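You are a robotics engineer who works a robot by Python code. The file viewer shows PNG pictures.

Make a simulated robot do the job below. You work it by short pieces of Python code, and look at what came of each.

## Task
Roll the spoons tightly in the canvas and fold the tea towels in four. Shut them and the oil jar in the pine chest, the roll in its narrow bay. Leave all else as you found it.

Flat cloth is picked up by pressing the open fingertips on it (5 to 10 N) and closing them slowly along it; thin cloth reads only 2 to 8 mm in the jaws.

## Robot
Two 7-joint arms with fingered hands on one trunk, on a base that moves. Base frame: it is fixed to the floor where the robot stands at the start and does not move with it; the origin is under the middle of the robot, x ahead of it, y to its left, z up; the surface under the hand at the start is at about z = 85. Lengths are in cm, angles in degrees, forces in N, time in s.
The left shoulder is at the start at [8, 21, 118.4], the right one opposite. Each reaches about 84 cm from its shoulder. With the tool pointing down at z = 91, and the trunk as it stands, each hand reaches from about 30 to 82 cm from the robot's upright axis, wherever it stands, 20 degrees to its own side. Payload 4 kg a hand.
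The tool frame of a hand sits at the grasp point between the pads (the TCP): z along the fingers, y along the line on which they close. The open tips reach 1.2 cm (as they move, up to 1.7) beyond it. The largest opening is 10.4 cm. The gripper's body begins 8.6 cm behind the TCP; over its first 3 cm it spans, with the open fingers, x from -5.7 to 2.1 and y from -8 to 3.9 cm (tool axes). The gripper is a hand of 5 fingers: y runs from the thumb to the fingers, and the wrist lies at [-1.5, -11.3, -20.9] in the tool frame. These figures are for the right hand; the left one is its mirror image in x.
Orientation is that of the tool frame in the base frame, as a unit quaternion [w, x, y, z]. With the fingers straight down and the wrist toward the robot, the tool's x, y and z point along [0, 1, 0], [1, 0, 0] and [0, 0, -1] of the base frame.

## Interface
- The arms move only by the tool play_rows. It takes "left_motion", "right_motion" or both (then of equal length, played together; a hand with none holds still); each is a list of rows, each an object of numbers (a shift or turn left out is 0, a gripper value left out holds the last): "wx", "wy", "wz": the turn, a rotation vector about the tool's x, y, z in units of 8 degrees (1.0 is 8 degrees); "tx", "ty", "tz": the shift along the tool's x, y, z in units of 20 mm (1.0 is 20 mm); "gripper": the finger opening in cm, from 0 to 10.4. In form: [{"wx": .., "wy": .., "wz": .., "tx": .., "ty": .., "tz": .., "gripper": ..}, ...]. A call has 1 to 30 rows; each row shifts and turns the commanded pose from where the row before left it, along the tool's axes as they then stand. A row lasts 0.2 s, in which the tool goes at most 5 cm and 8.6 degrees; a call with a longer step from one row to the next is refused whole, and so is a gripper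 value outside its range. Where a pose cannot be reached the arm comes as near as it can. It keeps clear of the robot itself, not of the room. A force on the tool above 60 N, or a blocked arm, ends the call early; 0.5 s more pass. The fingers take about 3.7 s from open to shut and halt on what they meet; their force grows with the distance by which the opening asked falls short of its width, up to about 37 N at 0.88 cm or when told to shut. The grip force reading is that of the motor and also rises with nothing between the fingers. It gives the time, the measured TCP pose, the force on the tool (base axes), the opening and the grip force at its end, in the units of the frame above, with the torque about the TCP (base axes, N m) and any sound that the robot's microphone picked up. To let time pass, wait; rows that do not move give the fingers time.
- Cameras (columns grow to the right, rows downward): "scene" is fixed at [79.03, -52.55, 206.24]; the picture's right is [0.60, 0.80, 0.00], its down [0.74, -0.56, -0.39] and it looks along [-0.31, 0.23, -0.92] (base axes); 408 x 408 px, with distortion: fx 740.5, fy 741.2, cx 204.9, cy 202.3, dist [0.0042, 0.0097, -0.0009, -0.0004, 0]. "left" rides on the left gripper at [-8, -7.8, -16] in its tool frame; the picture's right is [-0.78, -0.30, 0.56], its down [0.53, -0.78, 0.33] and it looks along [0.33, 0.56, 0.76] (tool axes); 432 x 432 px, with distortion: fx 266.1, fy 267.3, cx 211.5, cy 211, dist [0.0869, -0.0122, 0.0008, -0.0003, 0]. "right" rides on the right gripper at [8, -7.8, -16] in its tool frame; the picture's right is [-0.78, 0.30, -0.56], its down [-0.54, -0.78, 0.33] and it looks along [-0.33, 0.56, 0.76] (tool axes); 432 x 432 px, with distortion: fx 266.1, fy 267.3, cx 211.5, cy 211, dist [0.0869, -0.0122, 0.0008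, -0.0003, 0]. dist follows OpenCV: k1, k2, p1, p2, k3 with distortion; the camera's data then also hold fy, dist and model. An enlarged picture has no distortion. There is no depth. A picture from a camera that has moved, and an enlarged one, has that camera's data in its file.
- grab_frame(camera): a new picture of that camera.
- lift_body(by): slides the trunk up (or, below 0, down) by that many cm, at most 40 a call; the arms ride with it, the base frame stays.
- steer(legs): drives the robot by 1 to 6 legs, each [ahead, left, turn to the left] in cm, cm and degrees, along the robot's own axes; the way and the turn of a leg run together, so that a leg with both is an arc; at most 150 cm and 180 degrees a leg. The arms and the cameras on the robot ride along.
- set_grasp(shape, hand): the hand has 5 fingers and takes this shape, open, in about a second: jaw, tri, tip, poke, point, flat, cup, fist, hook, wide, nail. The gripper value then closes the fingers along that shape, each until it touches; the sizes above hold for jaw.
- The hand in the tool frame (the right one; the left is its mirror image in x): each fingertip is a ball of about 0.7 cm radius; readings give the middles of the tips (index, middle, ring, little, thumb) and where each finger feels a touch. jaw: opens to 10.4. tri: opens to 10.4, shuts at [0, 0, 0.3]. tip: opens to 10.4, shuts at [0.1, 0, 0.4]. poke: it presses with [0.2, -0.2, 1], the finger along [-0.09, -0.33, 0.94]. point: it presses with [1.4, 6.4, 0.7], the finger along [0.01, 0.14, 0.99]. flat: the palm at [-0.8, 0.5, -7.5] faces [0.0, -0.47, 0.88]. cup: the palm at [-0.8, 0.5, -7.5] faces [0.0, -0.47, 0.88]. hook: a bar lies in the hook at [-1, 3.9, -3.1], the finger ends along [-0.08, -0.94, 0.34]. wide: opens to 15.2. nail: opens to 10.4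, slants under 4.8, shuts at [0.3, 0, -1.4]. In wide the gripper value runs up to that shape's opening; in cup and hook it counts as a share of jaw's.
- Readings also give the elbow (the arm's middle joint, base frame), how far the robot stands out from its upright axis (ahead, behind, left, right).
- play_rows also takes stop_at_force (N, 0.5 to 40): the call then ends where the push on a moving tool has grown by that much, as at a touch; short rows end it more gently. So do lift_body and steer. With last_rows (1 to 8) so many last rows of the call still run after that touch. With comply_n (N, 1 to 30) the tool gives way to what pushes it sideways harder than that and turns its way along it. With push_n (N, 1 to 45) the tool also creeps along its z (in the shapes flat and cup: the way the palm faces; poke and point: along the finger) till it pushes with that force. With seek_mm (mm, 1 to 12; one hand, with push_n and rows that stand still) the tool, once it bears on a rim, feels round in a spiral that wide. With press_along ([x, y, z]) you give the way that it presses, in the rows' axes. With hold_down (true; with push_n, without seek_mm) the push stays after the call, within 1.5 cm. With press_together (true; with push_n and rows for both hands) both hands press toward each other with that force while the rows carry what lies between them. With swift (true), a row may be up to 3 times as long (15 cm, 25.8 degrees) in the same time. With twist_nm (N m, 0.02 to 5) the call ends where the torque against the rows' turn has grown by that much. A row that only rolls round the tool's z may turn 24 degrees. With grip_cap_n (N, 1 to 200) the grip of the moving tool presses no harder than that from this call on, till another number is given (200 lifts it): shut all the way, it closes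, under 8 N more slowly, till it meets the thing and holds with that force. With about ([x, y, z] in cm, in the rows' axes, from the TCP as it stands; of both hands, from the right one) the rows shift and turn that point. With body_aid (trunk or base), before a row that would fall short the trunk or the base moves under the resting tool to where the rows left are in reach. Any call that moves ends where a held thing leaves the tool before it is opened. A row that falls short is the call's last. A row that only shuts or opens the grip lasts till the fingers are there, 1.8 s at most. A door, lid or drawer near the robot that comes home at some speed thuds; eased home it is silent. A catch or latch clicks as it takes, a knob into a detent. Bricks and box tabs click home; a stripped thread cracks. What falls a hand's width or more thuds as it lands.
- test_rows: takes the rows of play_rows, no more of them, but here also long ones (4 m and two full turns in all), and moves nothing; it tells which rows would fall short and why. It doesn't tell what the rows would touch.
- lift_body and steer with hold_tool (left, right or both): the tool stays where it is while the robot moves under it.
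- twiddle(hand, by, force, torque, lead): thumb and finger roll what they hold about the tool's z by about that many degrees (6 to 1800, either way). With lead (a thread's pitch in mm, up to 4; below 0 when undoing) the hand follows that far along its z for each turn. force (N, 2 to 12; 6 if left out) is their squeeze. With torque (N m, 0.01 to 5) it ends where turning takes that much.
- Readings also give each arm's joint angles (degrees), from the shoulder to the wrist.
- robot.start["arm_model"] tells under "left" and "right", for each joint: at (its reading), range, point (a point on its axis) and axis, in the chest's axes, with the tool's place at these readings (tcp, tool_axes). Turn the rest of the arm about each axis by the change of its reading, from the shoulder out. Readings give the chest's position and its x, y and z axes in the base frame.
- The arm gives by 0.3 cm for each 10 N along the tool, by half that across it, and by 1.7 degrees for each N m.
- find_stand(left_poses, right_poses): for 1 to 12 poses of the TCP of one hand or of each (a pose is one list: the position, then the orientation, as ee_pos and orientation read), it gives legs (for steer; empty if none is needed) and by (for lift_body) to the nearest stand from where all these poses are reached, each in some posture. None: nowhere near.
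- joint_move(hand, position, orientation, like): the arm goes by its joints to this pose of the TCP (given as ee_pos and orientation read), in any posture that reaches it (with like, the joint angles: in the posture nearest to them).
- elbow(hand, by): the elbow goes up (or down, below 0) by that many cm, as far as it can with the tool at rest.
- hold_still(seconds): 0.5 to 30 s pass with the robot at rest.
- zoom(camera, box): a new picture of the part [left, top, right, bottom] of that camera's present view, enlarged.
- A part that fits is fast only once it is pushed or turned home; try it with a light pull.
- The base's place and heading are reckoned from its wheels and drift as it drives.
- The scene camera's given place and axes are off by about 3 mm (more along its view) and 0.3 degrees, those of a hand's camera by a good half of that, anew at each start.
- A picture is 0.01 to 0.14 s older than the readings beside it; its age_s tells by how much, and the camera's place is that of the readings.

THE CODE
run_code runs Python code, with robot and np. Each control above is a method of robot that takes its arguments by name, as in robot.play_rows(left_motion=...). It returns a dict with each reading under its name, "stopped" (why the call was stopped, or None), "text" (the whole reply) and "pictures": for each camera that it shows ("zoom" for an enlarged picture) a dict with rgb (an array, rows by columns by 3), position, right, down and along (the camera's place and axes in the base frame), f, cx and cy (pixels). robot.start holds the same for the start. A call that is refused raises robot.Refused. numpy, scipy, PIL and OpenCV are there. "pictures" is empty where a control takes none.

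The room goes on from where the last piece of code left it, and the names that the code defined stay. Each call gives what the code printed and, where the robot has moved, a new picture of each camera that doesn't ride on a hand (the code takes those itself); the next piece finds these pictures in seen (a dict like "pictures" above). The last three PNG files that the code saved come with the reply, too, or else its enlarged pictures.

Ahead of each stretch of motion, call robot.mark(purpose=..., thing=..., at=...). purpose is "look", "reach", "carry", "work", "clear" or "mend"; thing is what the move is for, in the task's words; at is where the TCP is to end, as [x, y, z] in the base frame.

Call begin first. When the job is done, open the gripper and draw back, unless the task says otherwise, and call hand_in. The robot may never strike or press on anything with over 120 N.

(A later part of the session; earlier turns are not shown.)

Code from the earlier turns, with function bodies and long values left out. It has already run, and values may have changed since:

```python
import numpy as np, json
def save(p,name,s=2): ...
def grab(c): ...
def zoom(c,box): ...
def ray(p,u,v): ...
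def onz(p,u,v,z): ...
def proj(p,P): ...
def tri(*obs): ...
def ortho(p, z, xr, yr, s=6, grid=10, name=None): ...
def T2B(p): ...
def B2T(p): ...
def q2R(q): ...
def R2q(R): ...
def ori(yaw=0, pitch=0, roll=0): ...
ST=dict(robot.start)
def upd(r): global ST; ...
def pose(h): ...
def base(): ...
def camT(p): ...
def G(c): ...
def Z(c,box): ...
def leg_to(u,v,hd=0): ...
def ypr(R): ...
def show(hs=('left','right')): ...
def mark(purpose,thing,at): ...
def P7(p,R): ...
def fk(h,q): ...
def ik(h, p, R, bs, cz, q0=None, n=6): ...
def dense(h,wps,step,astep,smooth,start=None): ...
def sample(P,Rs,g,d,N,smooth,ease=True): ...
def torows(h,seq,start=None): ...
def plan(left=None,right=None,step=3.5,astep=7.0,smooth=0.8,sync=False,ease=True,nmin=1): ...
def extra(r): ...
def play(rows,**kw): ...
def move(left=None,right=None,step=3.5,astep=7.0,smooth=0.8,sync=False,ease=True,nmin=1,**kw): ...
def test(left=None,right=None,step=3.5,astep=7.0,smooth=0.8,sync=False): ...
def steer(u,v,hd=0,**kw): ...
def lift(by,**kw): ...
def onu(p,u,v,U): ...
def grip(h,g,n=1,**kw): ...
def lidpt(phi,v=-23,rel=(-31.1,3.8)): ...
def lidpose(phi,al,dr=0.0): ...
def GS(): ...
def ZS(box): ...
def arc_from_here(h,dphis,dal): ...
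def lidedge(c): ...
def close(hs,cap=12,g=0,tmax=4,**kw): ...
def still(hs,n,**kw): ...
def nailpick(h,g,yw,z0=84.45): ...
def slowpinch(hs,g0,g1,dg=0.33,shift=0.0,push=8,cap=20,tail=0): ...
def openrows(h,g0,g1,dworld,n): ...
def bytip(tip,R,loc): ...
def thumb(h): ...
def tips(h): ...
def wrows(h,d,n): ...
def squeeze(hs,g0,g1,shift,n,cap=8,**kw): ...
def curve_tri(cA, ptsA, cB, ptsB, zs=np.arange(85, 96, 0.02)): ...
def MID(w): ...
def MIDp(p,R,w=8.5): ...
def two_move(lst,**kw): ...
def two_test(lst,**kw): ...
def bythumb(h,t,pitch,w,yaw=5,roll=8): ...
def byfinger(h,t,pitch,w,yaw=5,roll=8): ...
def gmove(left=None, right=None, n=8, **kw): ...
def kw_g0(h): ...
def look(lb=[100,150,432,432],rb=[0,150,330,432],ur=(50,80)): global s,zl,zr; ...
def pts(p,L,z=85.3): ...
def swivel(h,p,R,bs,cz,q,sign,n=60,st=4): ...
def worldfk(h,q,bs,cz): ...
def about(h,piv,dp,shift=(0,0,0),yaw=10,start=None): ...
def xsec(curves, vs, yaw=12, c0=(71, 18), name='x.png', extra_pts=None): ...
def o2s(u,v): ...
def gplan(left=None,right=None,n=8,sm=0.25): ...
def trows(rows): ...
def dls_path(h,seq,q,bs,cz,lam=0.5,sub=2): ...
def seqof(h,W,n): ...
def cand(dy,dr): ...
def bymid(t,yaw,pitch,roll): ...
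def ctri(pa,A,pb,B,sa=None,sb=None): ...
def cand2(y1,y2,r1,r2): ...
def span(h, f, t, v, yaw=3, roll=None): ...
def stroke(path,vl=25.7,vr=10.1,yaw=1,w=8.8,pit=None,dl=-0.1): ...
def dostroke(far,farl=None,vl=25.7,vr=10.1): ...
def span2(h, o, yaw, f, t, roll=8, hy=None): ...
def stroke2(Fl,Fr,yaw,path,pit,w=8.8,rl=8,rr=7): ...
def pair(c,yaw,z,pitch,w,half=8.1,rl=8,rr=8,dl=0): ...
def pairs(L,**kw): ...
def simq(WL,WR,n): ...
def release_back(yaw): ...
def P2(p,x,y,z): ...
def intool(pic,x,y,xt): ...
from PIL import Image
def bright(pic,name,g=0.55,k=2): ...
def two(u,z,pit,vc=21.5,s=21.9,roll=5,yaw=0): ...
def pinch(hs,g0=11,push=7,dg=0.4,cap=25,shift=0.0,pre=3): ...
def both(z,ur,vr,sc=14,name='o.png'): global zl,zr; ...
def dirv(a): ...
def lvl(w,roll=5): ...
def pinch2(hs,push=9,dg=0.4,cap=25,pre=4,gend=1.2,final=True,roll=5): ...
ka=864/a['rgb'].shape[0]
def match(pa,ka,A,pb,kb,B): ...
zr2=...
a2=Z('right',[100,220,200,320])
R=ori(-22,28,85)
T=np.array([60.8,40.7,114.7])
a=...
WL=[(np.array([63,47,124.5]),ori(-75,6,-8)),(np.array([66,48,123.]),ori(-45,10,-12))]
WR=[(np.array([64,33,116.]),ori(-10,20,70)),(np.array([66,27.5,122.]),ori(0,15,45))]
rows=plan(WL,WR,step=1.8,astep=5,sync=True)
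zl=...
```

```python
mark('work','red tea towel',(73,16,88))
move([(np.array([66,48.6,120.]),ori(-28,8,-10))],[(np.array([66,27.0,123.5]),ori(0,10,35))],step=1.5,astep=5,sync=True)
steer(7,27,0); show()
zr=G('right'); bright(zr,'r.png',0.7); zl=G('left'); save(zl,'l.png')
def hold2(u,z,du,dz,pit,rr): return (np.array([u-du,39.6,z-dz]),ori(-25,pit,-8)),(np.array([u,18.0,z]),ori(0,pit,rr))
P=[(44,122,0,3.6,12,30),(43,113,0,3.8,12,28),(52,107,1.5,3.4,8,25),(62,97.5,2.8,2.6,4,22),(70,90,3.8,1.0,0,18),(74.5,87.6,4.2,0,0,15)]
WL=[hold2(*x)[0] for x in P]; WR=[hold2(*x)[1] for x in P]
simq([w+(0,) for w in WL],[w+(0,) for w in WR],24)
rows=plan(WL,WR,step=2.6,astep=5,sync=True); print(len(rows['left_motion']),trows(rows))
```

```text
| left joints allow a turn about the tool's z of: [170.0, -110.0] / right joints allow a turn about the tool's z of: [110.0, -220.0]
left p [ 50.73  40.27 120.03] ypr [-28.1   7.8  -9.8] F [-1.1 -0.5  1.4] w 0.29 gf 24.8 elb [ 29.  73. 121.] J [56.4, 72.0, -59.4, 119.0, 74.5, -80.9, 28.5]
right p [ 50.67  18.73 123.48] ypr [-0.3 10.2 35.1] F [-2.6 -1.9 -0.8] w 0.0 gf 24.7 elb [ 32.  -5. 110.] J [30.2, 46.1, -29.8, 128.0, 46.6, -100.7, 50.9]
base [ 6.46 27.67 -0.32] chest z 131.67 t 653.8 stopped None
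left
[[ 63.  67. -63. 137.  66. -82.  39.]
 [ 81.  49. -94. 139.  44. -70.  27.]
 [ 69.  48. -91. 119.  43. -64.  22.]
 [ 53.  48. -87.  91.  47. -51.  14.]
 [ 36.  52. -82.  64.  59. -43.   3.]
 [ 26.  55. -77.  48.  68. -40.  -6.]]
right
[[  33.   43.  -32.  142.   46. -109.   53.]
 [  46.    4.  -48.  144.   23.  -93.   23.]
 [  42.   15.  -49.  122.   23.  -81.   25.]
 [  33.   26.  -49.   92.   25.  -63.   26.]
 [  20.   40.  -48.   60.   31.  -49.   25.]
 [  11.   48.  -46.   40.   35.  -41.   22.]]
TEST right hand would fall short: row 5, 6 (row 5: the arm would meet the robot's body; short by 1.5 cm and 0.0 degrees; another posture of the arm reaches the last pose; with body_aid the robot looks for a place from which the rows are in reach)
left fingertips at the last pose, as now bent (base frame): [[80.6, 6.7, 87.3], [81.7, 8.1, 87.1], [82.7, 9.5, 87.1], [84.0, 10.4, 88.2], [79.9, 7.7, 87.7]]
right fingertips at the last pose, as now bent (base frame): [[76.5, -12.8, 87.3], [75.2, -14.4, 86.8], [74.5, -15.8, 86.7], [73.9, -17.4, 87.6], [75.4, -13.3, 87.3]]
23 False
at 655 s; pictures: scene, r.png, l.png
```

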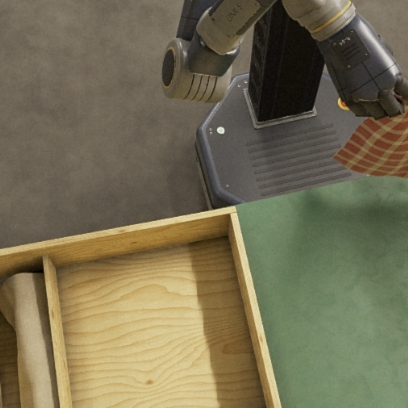

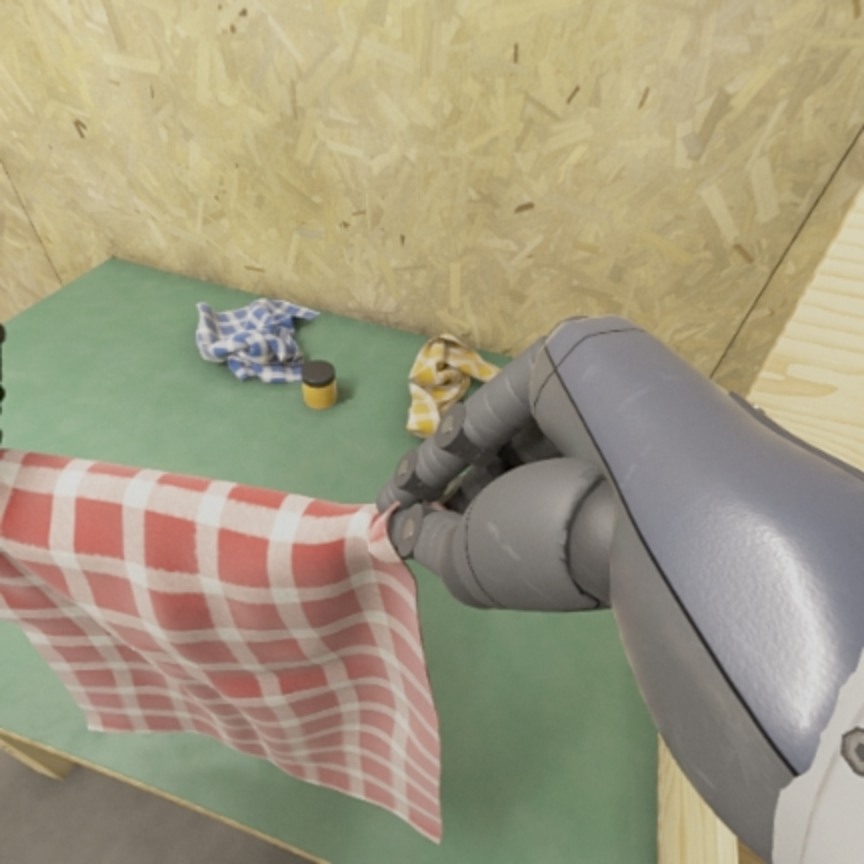

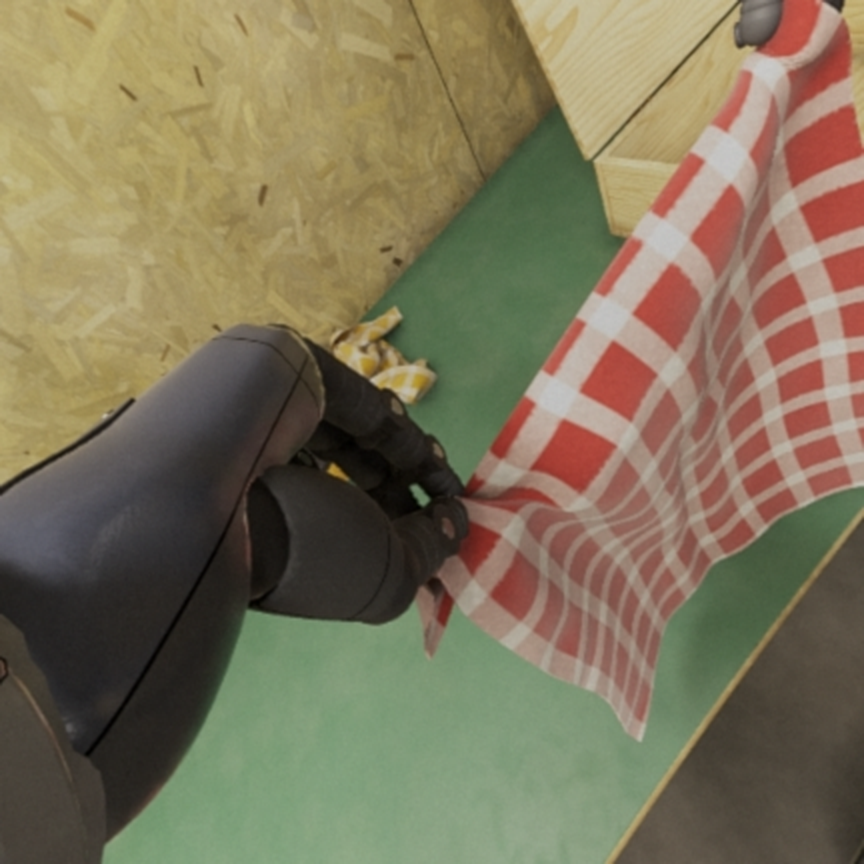

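```python
s=GS()
print('A',tri((zr,92/2,728/2),(zl,641/2,741/2)),'B',tri((zr,440/2,843/2),(s,333,156)))
print('edge',onz(zl,690/2,750/2,85),onz(zl,800/2,590/2,85),onz(zr,200/2,812/2,85), onz(s,300,194,85))
for rr,pit,u0 in [(22,0,44),(15,0,44),(15,-5,44),(10,-5,44.5)]:
    P=[(u0+0.5,122,0,3.6,pit+2,rr+3),(u0,113,0,3.8,pit,rr),(52,107,1.5,3.4,pit,rr),(62,97.5,2.8,2.6,0,rr),(70,90,3.8,1.0,0,15),(74.5,87.6,4.2,0,0,15)]
    WL=[hold2(*x)[0] for x in P]; WR=[hold2(*x)[1] for x in P]
    rows=plan(WL,WR,step=2.6,astep=5,sync=True); ok=trows(rows); print(rr,pit,u0,len(rows['left_motion']),ok)
    if ok: break
```

```text
A (array([47.08, 41.91, 90.85]), [0.0, 0.0]) B (array([46.77, 14.76, 99.48]), [0.32, 0.32])
edge [45.4  40.17 85.  ] [45.43 25.46 85.  ] [45.32 32.89 85.  ] [46.43 11.46 85.  ]
22 0 44 23 True
at 658 s; pictures: scene
```

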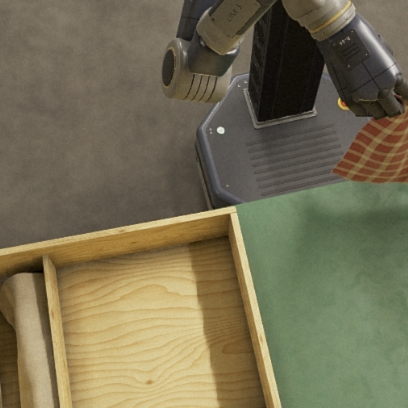

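```python
P=[(44.5,121,0,3.8,2,25),(43.8,113,0,4.2,0,22),(52,107,1.5,3.8,0,22),(62,97.5,3,2.8,0,20),(69.5,90.5,4.0,1.2,0,15),(73.5,87.8,4.5,0.2,0,15)]
WL=[hold2(*x)[0] for x in P]; WR=[hold2(*x)[1] for x in P]
rows=plan(WL,WR,step=2.2,astep=5,sync=True); print(len(rows['left_motion']))
if trows(rows):
    play(rows); show()
    zr=G('right'); save(zr,'r.png'); zl=G('left'); save(zl,'l.png'); s=GS(); ortho(s,85.2,(38,82),(5,35),16,5,'o.png')
```

```text
26
  | left joints allow a turn about the tool's z of: [50.0, -110.0] / right joints allow a turn about the tool's z of: [70.0, -10.0]
left p [69.02 39.59 87.53] ypr [-25.1  -0.   -7.8] F [-0.4 -3.5  1.7] w 0.27 gf 25.4 elb [ 35.  63. 114.] J [31.0, 54.5, -81.4, 55.5, 64.7, -39.6, -1.4]
right p [73.63 18.11 87.82] ypr [-0.  -0.  15.3] F [-1.1  1.   0.1] w 0.0 gf 24.7 elb [ 35.  -2. 112.] J [18.5, 50.9, -65.5, 47.5, 40.8, -39.5, 32.3]
base [ 6.47 27.68 -0.22] chest z 131.67 t 663.4 stopped None
at 664 s; pictures: scene, r.png, l.png, o.png
```

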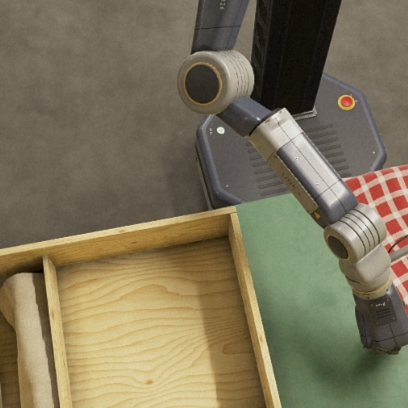

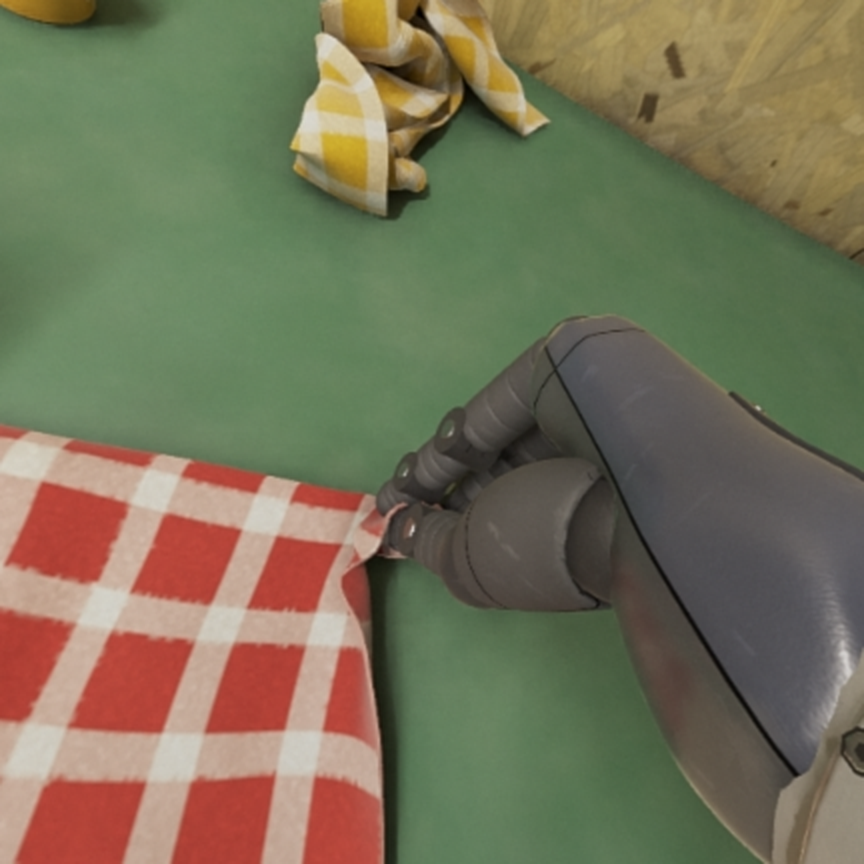

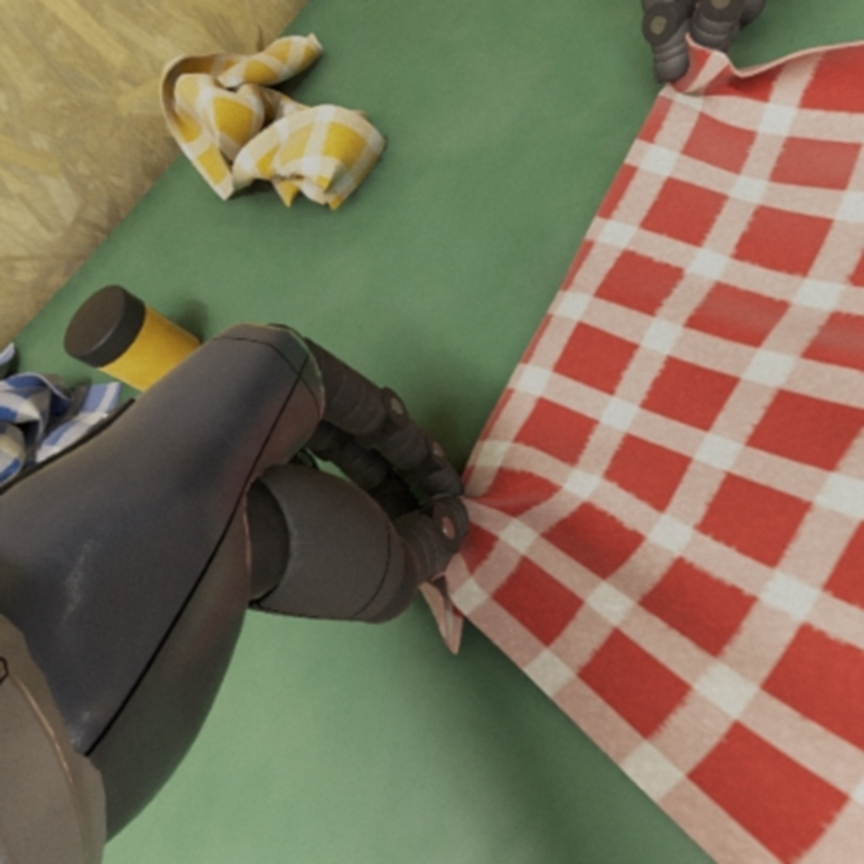

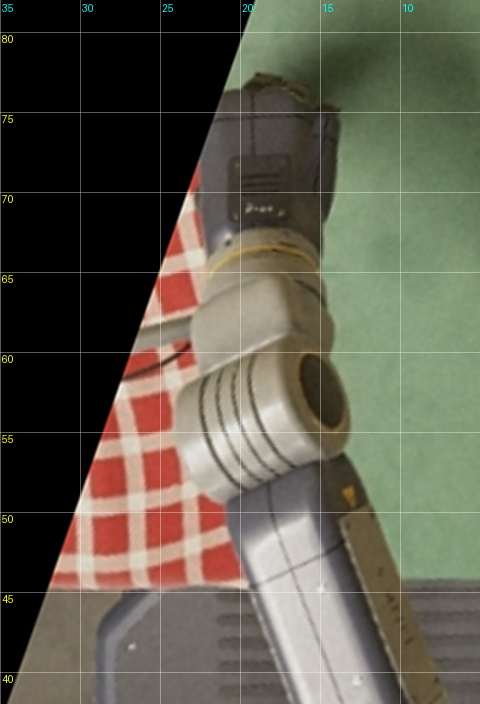

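```python
a=ortho(zl,85.4,(42,80),(12,48),16,5); b=ortho(zr,85.4,(42,80),(12,48),16,5); c=ortho(s,85.4,(42,80),(12,48),16,5)
Image.fromarray(np.hstack([np.array(x) for x in (a,b,c)])).save('o.png')
```

```text
at 664 s; pictures: o.png
```

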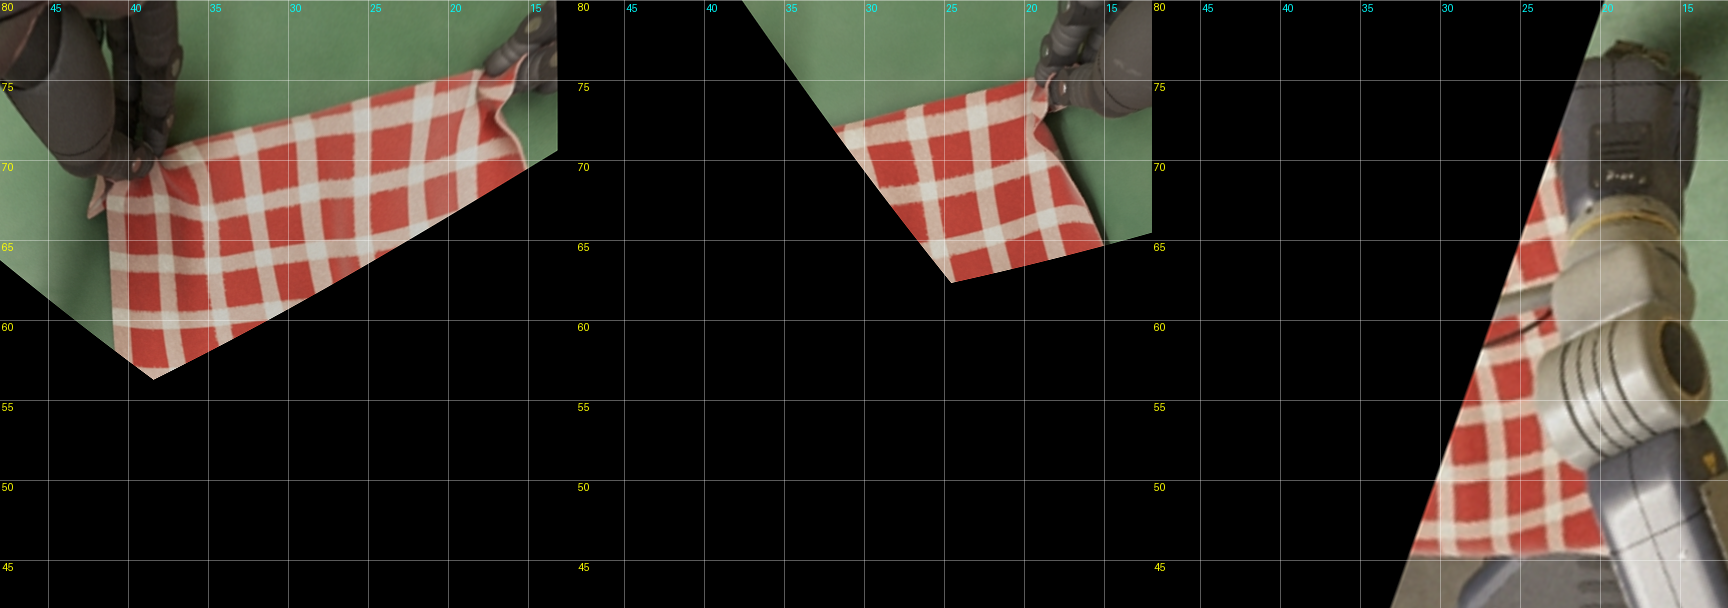

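```python
WL=[(np.array([76.6,39.9,87.5]),ori(-25,10,-8))]; WR=[(np.array([78.1,18.0,87.6]),ori(0,12,12))]
rows=plan(WL,WR,step=1.2,astep=4,sync=True)
mark('work','red tea towel',WR[-1][0])
if trows(rows):
    play(rows); show()
    s=GS(); zs=ZS([318,150,408,240]); save(zs,'zs.png'); ortho(s,85.2,(38,82),(5,35),16,5,'o.png')
    both(85.4,(55,85),(10,48),16,'o2.png')
print(ST['trunk travel left (down, up)'])
```

```text
| left joints allow a turn about the tool's z of: [0.0, 0.0] / right joints allow a turn about the tool's z of: [60.0, 0.0]
left p [76.64 39.87 87.41] ypr [-24.7   9.8  -8.3] F [-2.7 -3.   1. ] w 0.27 gf 25.0 elb [ 37.  58. 114.] J [18.9, 55.1, -66.9, 32.8, 83.7, -30.2, -31.0]
right p [78.09 18.05 87.51] ypr [ 0.1 11.8 12. ] F [-0.1  2.8  0.2] w 0.0 gf 24.8 elb [ 36.  -0. 112.] J [13.3, 50.8, -64.0, 39.2, 27.8, -25.3, 38.8]
base [ 6.47 27.68 -0.22] chest z 131.68 t 666.4 stopped None
[-69.2, 14.8]
at 666 s; pictures: scene, zs.png, o.png, o2.png
```

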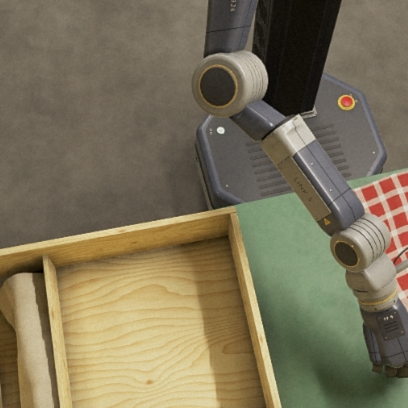

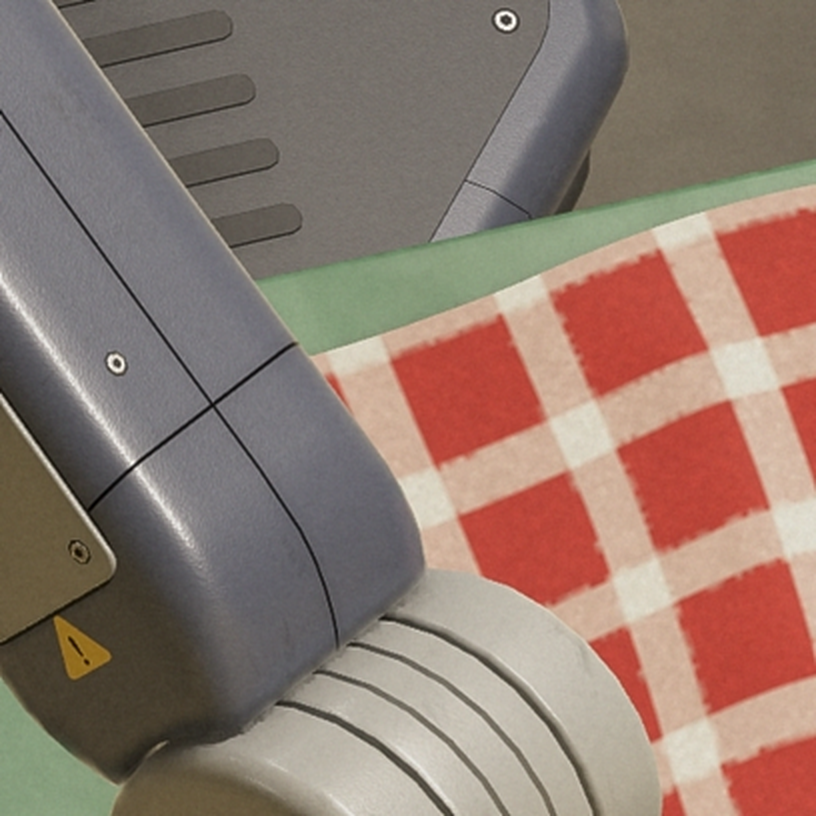

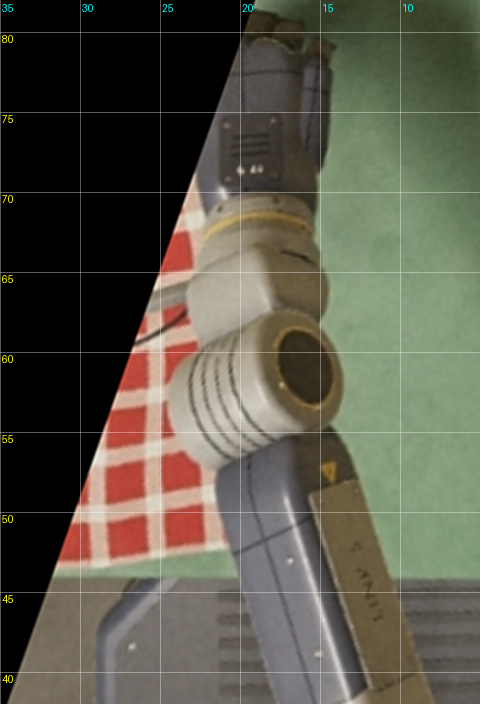

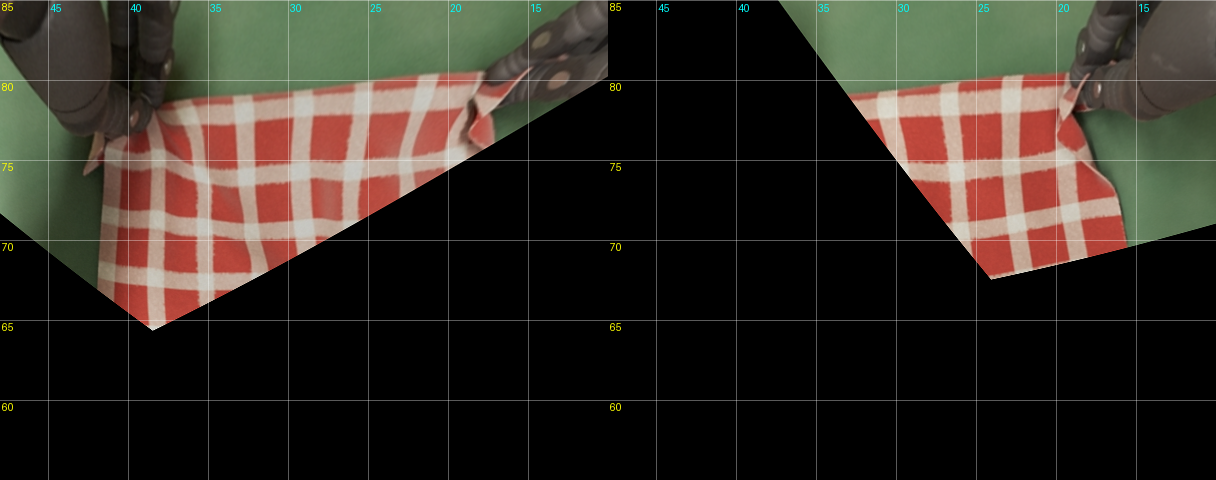

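```python
def fpose(h,f,pitch,w,yaw,roll=3):
    # pose from the point midway between index and middle finger tips
    R=ori(yaw,pitch,-roll if h=='left' else roll)
    return (np.array(f,float)-R@np.array([0.25 if h=='left' else -0.25,(w/2+0.7),0.38]),R,w)
for psi in (10,25):
  for cz in (131.7,120,110):
    q=[20,-20,-30,100,-30,-20,25]
    out=[]
    for pit,f,w in ((10,(56,17,96),5),(25,(52,17,90),6),(45,(50.3,17,85.9),6.5),(45,(45.8,17,85.9),0.3)):
        p,R,_=fpose('right',f,pit,w,psi); e,q,el=ik('right',p,R,base(),cz,q0=q,n=1); out.append((e,q.tolist(),el.tolist()))
    print(psi,cz); [print('  ',o) for o in out]
```

```text
10 131.7
   (np.float64(0.0), [19.0, -1.0, -30.0, 112.0, 2.0, -64.0, 1.0], [12.0, 7.0, 102.0])
   (np.float64(0.0), [5.0, -24.0, -12.0, 105.0, 12.0, -21.0, -16.0], [0.0, 8.0, 105.0])
   (np.float64(0.0), [-13.0, -25.0, -2.0, 80.0, 4.0, 26.0, -2.0], [0.0, 4.0, 105.0])
   (np.float64(0.0), [-10.0, -30.0, -4.0, 87.0, 5.0, 25.0, -4.0], [-2.0, 4.0, 107.0])
10 120
   (np.float64(0.0), [15.0, 18.0, -29.0, 122.0, 6.0, -90.0, 10.0], [21.0, 4.0, 91.0])
   (np.float64(0.0), [10.0, -21.0, -19.0, 126.0, 3.0, -45.0, -7.0], [2.0, 8.0, 93.0])
   (np.float64(0.0), [-10.0, -33.0, -3.0, 108.0, 2.0, 7.0, -2.0], [-3.0, 4.0, 96.0])
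   (np.float64(0.0), [-7.0, -38.0, -6.0, 114.0, 2.0, 6.0, -3.0], [-6.0, 4.0, 98.0])
10 110
   (np.float64(0.0), [9.0, 41.0, -23.0, 122.0, 15.0, -112.0, 17.0], [32.0, 3.0, 86.0])
   (np.float64(0.0), [8.0, -3.0, -22.0, 138.0, -1.0, -73.0, 3.0], [11.0, 7.0, 80.0])
   (np.float64(0.0), [-7.0, -34.0, -6.0, 127.0, 2.0, -12.0, -3.0], [-4.0, 4.0, 86.0])
   (np.float64(0.0), [-4.0, -39.0, -10.0, 133.0, -0.0, -12.0, -3.0], [-6.0, 5.0, 88.0])
25 131.7
   (np.float64(0.0), [25.0, 3.0, -27.0, 109.0, 22.0, -68.0, -22.0], [13.0, 6.0, 102.0])
   (np.float64(0.0), [25.0, -20.0, -14.0, 103.0, 50.0, -43.0, -64.0], [3.0, 12.0, 104.0])
   (np.float64(0.0), [46.0, -23.0, -17.0, 78.0, 97.0, -56.0, -123.0], [5.0, 16.0, 105.0])
   (np.float64(0.0), [44.0, -29.0, -13.0, 86.0, 94.0, -57.0, -121.0], [2.0, 18.0, 106.0])
25 120
   (np.float64(0.0), [24.0, 21.0, -29.0, 119.0, 25.0, -90.0, -6.0], [22.0, 2.0, 91.0])
   (np.float64(0.0), [26.0, -15.0, -18.0, 123.0, 35.0, -59.0, -40.0], [5.0, 11.0, 92.0])
   (np.float64(0.0), [40.0, -30.0, -15.0, 106.0, 83.0, -52.0, -98.0], [1.0, 17.0, 95.0])
   (np.float64(0.0), [39.0, -36.0, -13.0, 112.0, 82.0, -53.0, -98.0], [-1.0, 19.0, 97.0])
25 110
   (np.float64(0.0), [19.0, 42.0, -23.0, 119.0, 34.0, -107.0, 6.0], [32.0, -0.0, 87.0])
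   (np.float64(0.0), [24.0, 2.0, -19.0, 134.0, 29.0, -79.0, -19.0], [13.0, 7.0, 80.0])
   (np.float64(0.0), [30.0, -28.0, -12.0, 124.0, 68.0, -50.0, -72.0], [0.0, 14.0, 84.0])
   (np.float64(0.0), [29.0, -34.0, -12.0, 131.0, 67.0, -51.0, -71.0], [-2.0, 16.0, 86.0])
at 666 s; pictures: none, as the robot has not moved
```

```python
WL=[(np.array([76.6,40.2,88.3]),ori(-25,10,-8),3.5),(np.array([73,41,94.]),ori(-24,10,-6),5),(np.array([60,41,97.]),ori(-22,16,-4),6),fpose('left',(52,40,93),28,6.5,-22)]
WR=[(np.array([78.1,17.6,88.4]),ori(0,12,12),3.5),(np.array([74,17,94.]),ori(6,12,9),5),(np.array([60,16,97.]),ori(16,16,5),6),fpose('right',(53,16.5,93),28,6.5,22)]
rows=gplan(WL,WR,20)
mark('reach','red tea towel',WR[-1][0])
if trows(rows):
    play(rows); show()
    both(85.2,(40,85),(8,48),16); save(zr,'r.png'); save(zl,'l.png')
```

```text
| left joints allow a turn about the tool's z of: [290.0, 0.0] / right joints allow a turn about the tool's z of: [0.0, -290.0]
left p [48.49 41.31 91.53] ypr [-22.1  28.3  -3.1] F [-0.6 -0.8  2. ] w 6.36 gf 0.1 elb [  7.  69. 110.] J [107.2, 42.2, -140.7, 108.6, -16.4, -13.5, 48.8]
right p [49.48 15.43 91.48] ypr [21.9 28.1  2.5] F [-1.1 -1.2 -0.5] w 6.59 gf 0.1 elb [  8. -11. 109.] J [106.4, 37.3, -139.4, 107.5, -10.1, -16.4, 39.3]
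base [ 6.47 27.68 -0.22] chest z 131.65 t 671.8 stopped None
at 672 s; pictures: scene, o.png, r.png, l.png
```

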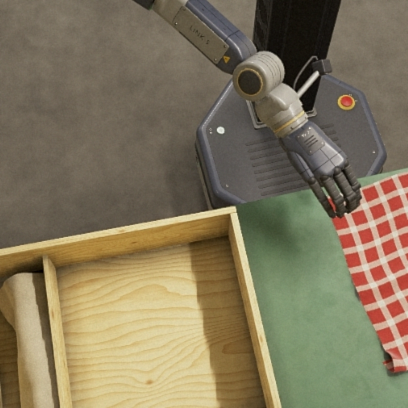

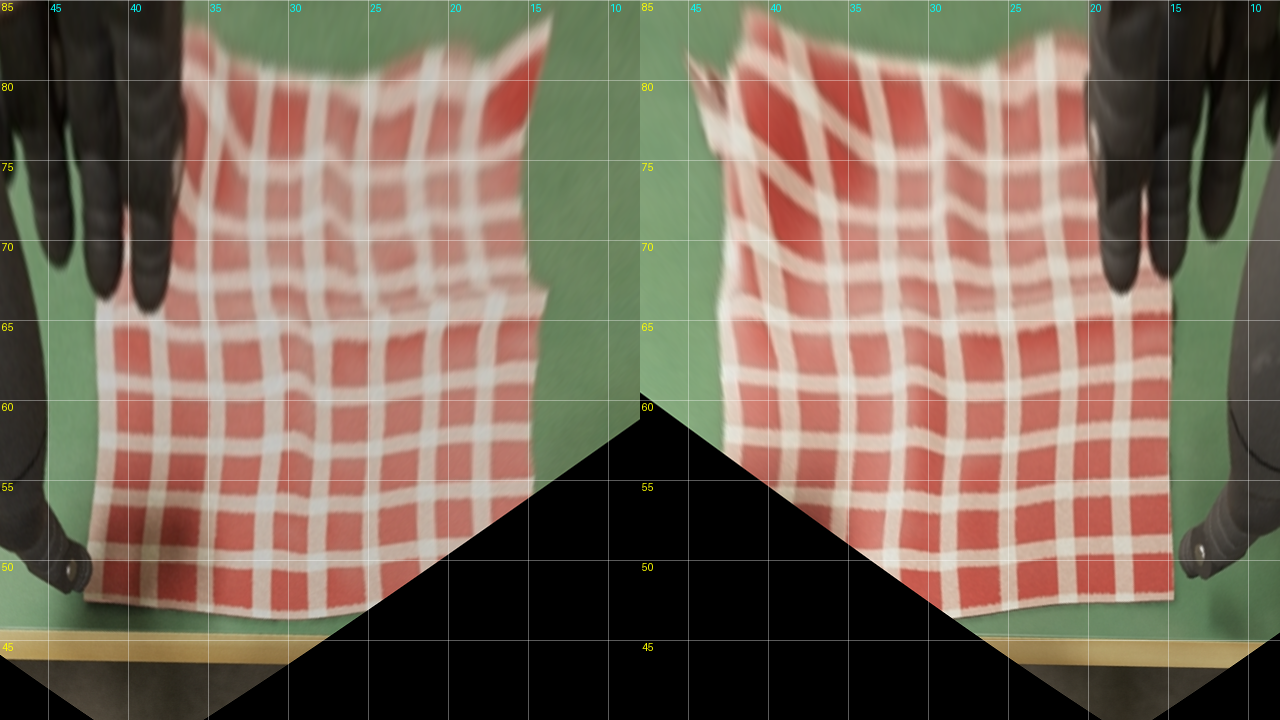

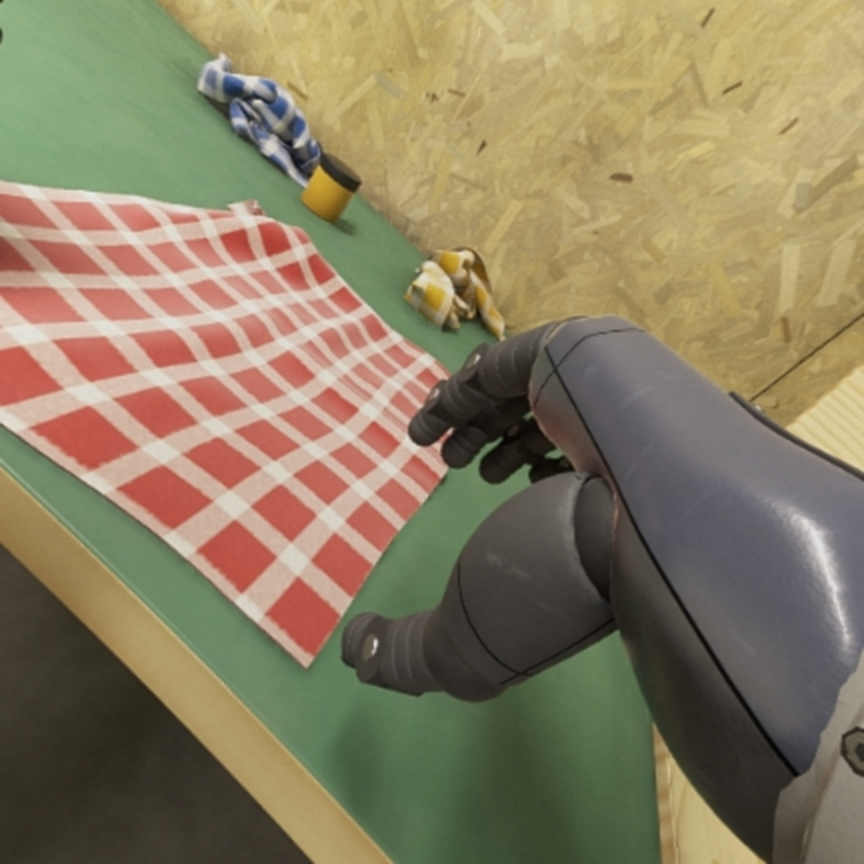

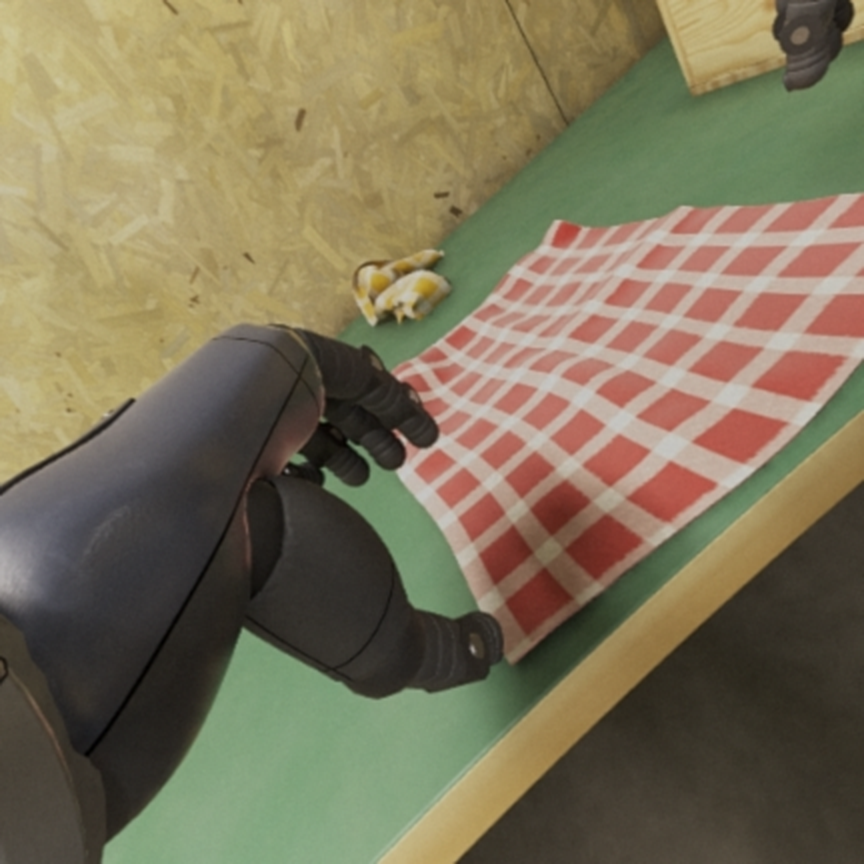

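```python
def clamp_path(h,uf,vf,ue,psi,p0=36,p1=46,zf=85.83,n=6,uend=None):
    # fingers slide from uf to the edge ue while the thumb rises just outside the edge
    sg=-1 if h=='left' else 1; ut=ue-1.0; W=[]
    uend=ue+0.25 if uend is None else uend
    for k in range(n+1):
        t=k/n; u=uf+(uend-uf)*t; pit=p0+(p1-p0)*t
        w=max(0.6,(u-ut)/(np.cos(np.radians(pit))*np.cos(np.radians(psi)))-1.4)
        W.append(fpose(h,(u,vf,zf),pit,w,sg*psi,0))
    return W
CL=clamp_path('left',50.0,40.6,45.5,22); CR=clamp_path('right',50.0,16.8,45.15,22)
print([round(w[2],1) for w in CL],[round(w[2],1) for w in CR])
up=lambda w,d:(w[0]+[0,0,d],w[1],w[2])
WL=[up(CL[0],3),CL[0]]+CL[1:]; WR=[up(CR[0],3),CR[0]]+CR[1:]
print(trows(gplan(WL,WR,24)))
simq(WL,WR,24)
```

```text
[np.float64(5.9), np.float64(5.1), np.float64(4.3), np.float64(3.4), np.float64(2.5), np.float64(1.6), 0.6] [np.float64(6.4), np.float64(5.5), np.float64(4.6), np.float64(3.7), np.float64(2.7), np.float64(1.6), 0.6]
TEST left hand would fall short: row 2, 3, 5, 7, 9, 13, 15, 17, 19 (row 2: joint 3 at its end (1 is at the shoulder); short by 0.7 cm and 1.0 degrees; another posture of the arm reaches the last pose; with body_aid the robot looks for a place from which the rows are in reach)
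right hand would fall short: row 2, 3, 10, 18, 21 (row 2: joint 1, 3 at its end (1 is at the shoulder); short by 0.9 cm and 1.0 degrees; another posture of the arm reaches the last pose; with body_aid the robot looks for a place from which the rows are in reach)
left fingertips at the last pose, as now bent (base frame): [[59.0, 16.7, 87.9], [60.2, 17.9, 87.9], [61.3, 19.2, 88.2], [61.7, 20.8, 89.1], [55.5, 21.1, 82.3]]
right fingertips at the last pose, as now bent (base frame): [[50.3, -2.0, 87.9], [50.2, -3.7, 87.9], [50.0, -5.4, 88.2], [49.2, -6.9, 89.2], [44.7, -2.4, 82.3]]
False
left
[[ 141.   32. -158.   97.  -31.    8.   42.]
 [ 145.   29. -160.   90.  -32.   13.   39.]
 [ 149.   29. -163.   89.  -31.   16.   36.]
 [ 153.   29. -165.   88.  -30.   19.   34.]
 [ 156.   29. -166.   88.  -29.   22.   32.]
 [ 158.   30. -168.   87.  -28.   25.   30.]
 [ 160.   30. -169.   87.  -27.   28.   28.]
 [ 162.   30. -170.   86.  -26.   30.   27.]]
right
[[ 143.   30. -163.   96.  -27.    7.   35.]
 [ 148.   27. -165.   89.  -27.   12.   32.]
 [ 151.   28. -167.   89.  -26.   15.   30.]
 [ 155.   28. -169.   88.  -26.   18.   28.]
 [ 157.   29. -171.   88.  -25.   21.   26.]
 [ 160.   29. -172.   87.  -24.   24.   25.]
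 [ 162.   30. -173.   87.  -23.   26.   23.]
 [ 163.   30. -174.   86.  -23.   29.   22.]]
at 672 s; pictures: scene
```

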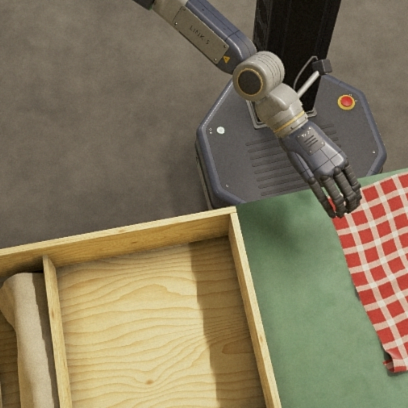

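```python
mark('reach','red tea towel',CR[0][0])
upd(robot.elbow(hand='right',by=-9)); upd(robot.elbow(hand='left',by=-9)); show()
print(trows(gplan(WL,WR,24)))
simq(WL,WR,24)
```

```text
left p [48.49 41.31 91.53] ypr [-22.1  28.3  -3.1] F [-0.6 -0.8  2. ] w 6.36 gf 0.1 elb [  7.  69. 110.] J [107.2, 42.2, -140.7, 108.6, -16.4, -13.5, 48.8]
right p [49.48 15.43 91.49] ypr [21.9 28.1  2.5] F [-1.2 -1.3 -0.4] w 6.59 gf 0.0 elb [  8. -11. 109.] J [106.4, 37.3, -139.4, 107.6, -10.1, -16.4, 39.3]
base [ 6.47 27.68 -0.22] chest z 131.65 t 672.8 stopped None
TEST left hand would fall short: row 2, 3, 5, 7, 9, 13, 15, 17, 19 (row 2: joint 3 at its end (1 is at the shoulder); short by 0.7 cm and 1.0 degrees; another posture of the arm reaches the last pose; with body_aid the robot looks for a place from which the rows are in reach)
right hand would fall short: row 2, 3, 9, 19, 21, 23 (row 2: joint 1, 3 at its end (1 is at the shoulder); short by 0.9 cm and 1.0 degrees; another posture of the arm reaches the last pose; with body_aid the robot looks for a place from which the rows are in reach)
left fingertips at the last pose, as now bent (base frame): [[59.0, 16.7, 87.9], [60.2, 17.9, 87.9], [61.3, 19.2, 88.2], [61.7, 20.8, 89.1], [55.5, 21.1, 82.3]]
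right fingertips at the last pose, as now bent (base frame): [[50.3, -2.0, 87.9], [50.2, -3.7, 87.9], [50.0, -5.4, 88.2], [49.2, -6.9, 89.2], [44.7, -2.4, 82.3]]
False
left
[[ 141.   32. -158.   97.  -31.    8.   42.]
 [ 145.   29. -160.   90.  -32.   13.   39.]
 [ 149.   29. -163.   89.  -31.   16.   36.]
 [ 153.   29. -165.   88.  -30.   19.   34.]
 [ 156.   29. -166.   88.  -29.   22.   32.]
 [ 158.   30. -168.   87.  -28.   25.   30.]
 [ 160.   30. -169.   87.  -27.   28.   28.]
 [ 162.   30. -170.   86.  -26.   30.   27.]]
right
[[ 143.   30. -163.   96.  -27.    7.   35.]
 [ 148.   27. -165.   89.  -27.   12.   32.]
 [ 151.   28. -167.   89.  -26.   15.   30.]
 [ 155.   28. -169.   88.  -26.   18.   28.]
 [ 157.   29. -171.   88.  -25.   21.   26.]
 [ 160.   29. -172.   87.  -24.   24.   25.]
 [ 162.   30. -173.   87.  -23.   26.   23.]
 [ 163.   30. -174.   86.  -23.   29.   22.]]
at 673 s; pictures: scene
```

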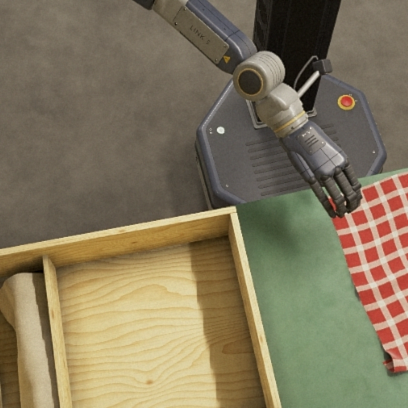

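```python
for db in (8,14,20):
    sh=np.array([db,0,0])
    WL2=[(w[0]+sh,w[1],w[2]) for w in WL]; WR2=[(w[0]+sh,w[1],w[2]) for w in WR]
    pre=lambda h,W:[(pose(h)[0]+sh*0.6+[0,0,0.5],pose(h)[1],6.4)]+W
    rows=gplan(pre('left',WL2),pre('right',WR2),27)
    print(db,trows(rows)); simq(pre('left',WL2)[:3]+WL2[-1:],None,24)
```

```text
8 True
left
[[  90.   42. -127.  103.   -9.  -16.   49.]
 [ 108.   25. -132.   88.  -23.    2.   43.]
 [ 111.   21. -132.   81.  -25.    8.   40.]
 [ 137.   20. -151.   79.  -19.   23.   26.]]
14 True
left
[[  80.   43. -118.   97.   -5.  -16.   50.]
 [  80.   25. -108.   78.  -18.    1.   43.]
 [  79.   21. -104.   71.  -20.    7.   41.]
 [ 105.   14. -120.   71.  -20.   21.   30.]]
20 True
left
[[  70.   45. -111.   91.   -2.  -15.   51.]
 [  56.   29.  -87.   67.  -14.    3.   44.]
 [  51.   25.  -80.   59.  -16.    8.   41.]
 [  59.   15.  -76.   60.  -19.   21.   32.]]
at 673 s; pictures: scene
```

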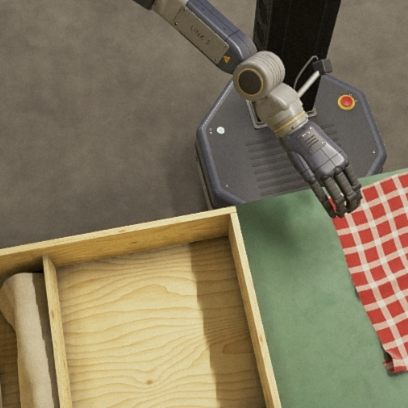

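```python
steer(-7.5,27.7,0,hold_tool='both'); show()
both(85.1,(40,60),(8,48),16,'o0.png')
rows=gplan(WL[:2],WR[:2],10)
if trows(rows):
    play(rows); show(); print(tips('left')); print(tips('right'))
    both(85.1,(40,60),(8,48),16); save(zr,'r.png'); save(zl,'l.png')
    Image.fromarray(np.vstack([np.array(Image.open('o0.png')),np.array(Image.open('o.png'))])).save('o.png')
```

```text
left p [48.44 41.03 91.46] ypr [-22.6  28.2  -3. ] F [-2.4 -1.2  2.2] w 6.36 gf 0.0 elb [  8.  69. 111.] J [65.8, 45.2, -108.5, 87.0, -0.1, -13.6, 50.7]
right p [49.31 15.17 91.45] ypr [21.9 28.1  2.5] F [ 0.3 -1.1  2.7] w 6.59 gf 0.0 elb [  8. -12. 109.] J [62.9, 40.8, -103.0, 85.5, 6.5, -15.8, 39.6]
base [-7.5  27.8  -0.42] chest z 131.65 t 676.6 stopped None
  | left joints allow a turn about the tool's z of: [280.0, -20.0] / right joints allow a turn about the tool's z of: [10.0, -290.0] / stops so far: 1, the hardest at 65 N / stopped in row 10 (right hand): the force on the tool passed its limit at 65 N (the readings are from after the stop); the commanded pose is now the measured one
STOPPED stopped in row 10 (right hand): the force on the tool passed its limit at 65 N (the readings are from after the stop); the commanded pose is now the measured one
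left p [47.43 41.69 83.97] ypr [-21.9  35.8  -0.1] F [-3.1 -0.4  2.2] w 5.88 gf 0.0 elb [  1.  61. 104.] J [80.9, 22.0, -106.1, 73.0, -16.9, 6.3, 38.3]
right p [47.09 15.85 86.27] ypr [22.5 35.6 -0.7] F [-1.6 -0.7  0.4] w 7.36 gf 0.0 elb [  0.  -5. 104.] J [81.2, 21.6, -108.5, 79.0, -9.1, -0.1, 29.8]
base [-7.54 27.75 -0.12] chest z 131.55 t 679.1 stopped stopped in row 10 (right hand): the force on the tool passed its limit at 65 N (the readings are from after the stop); the commanded pose is now the measured one
[[50.1  39.93 85.71]
 [50.89 41.49 85.8 ]
 [51.28 43.21 86.09]
 [51.08 44.78 86.92]
 [44.88 42.74 81.64]]
[[49.85 17.65 88.14]
 [50.52 16.05 88.07]
 [51.05 14.52 88.45]
 [51.11 12.87 89.61]
 [42.3  14.9  82.69]]
at 679 s; hardest force stop 65 N; pictures: scene, r.png, l.png, o.png
```

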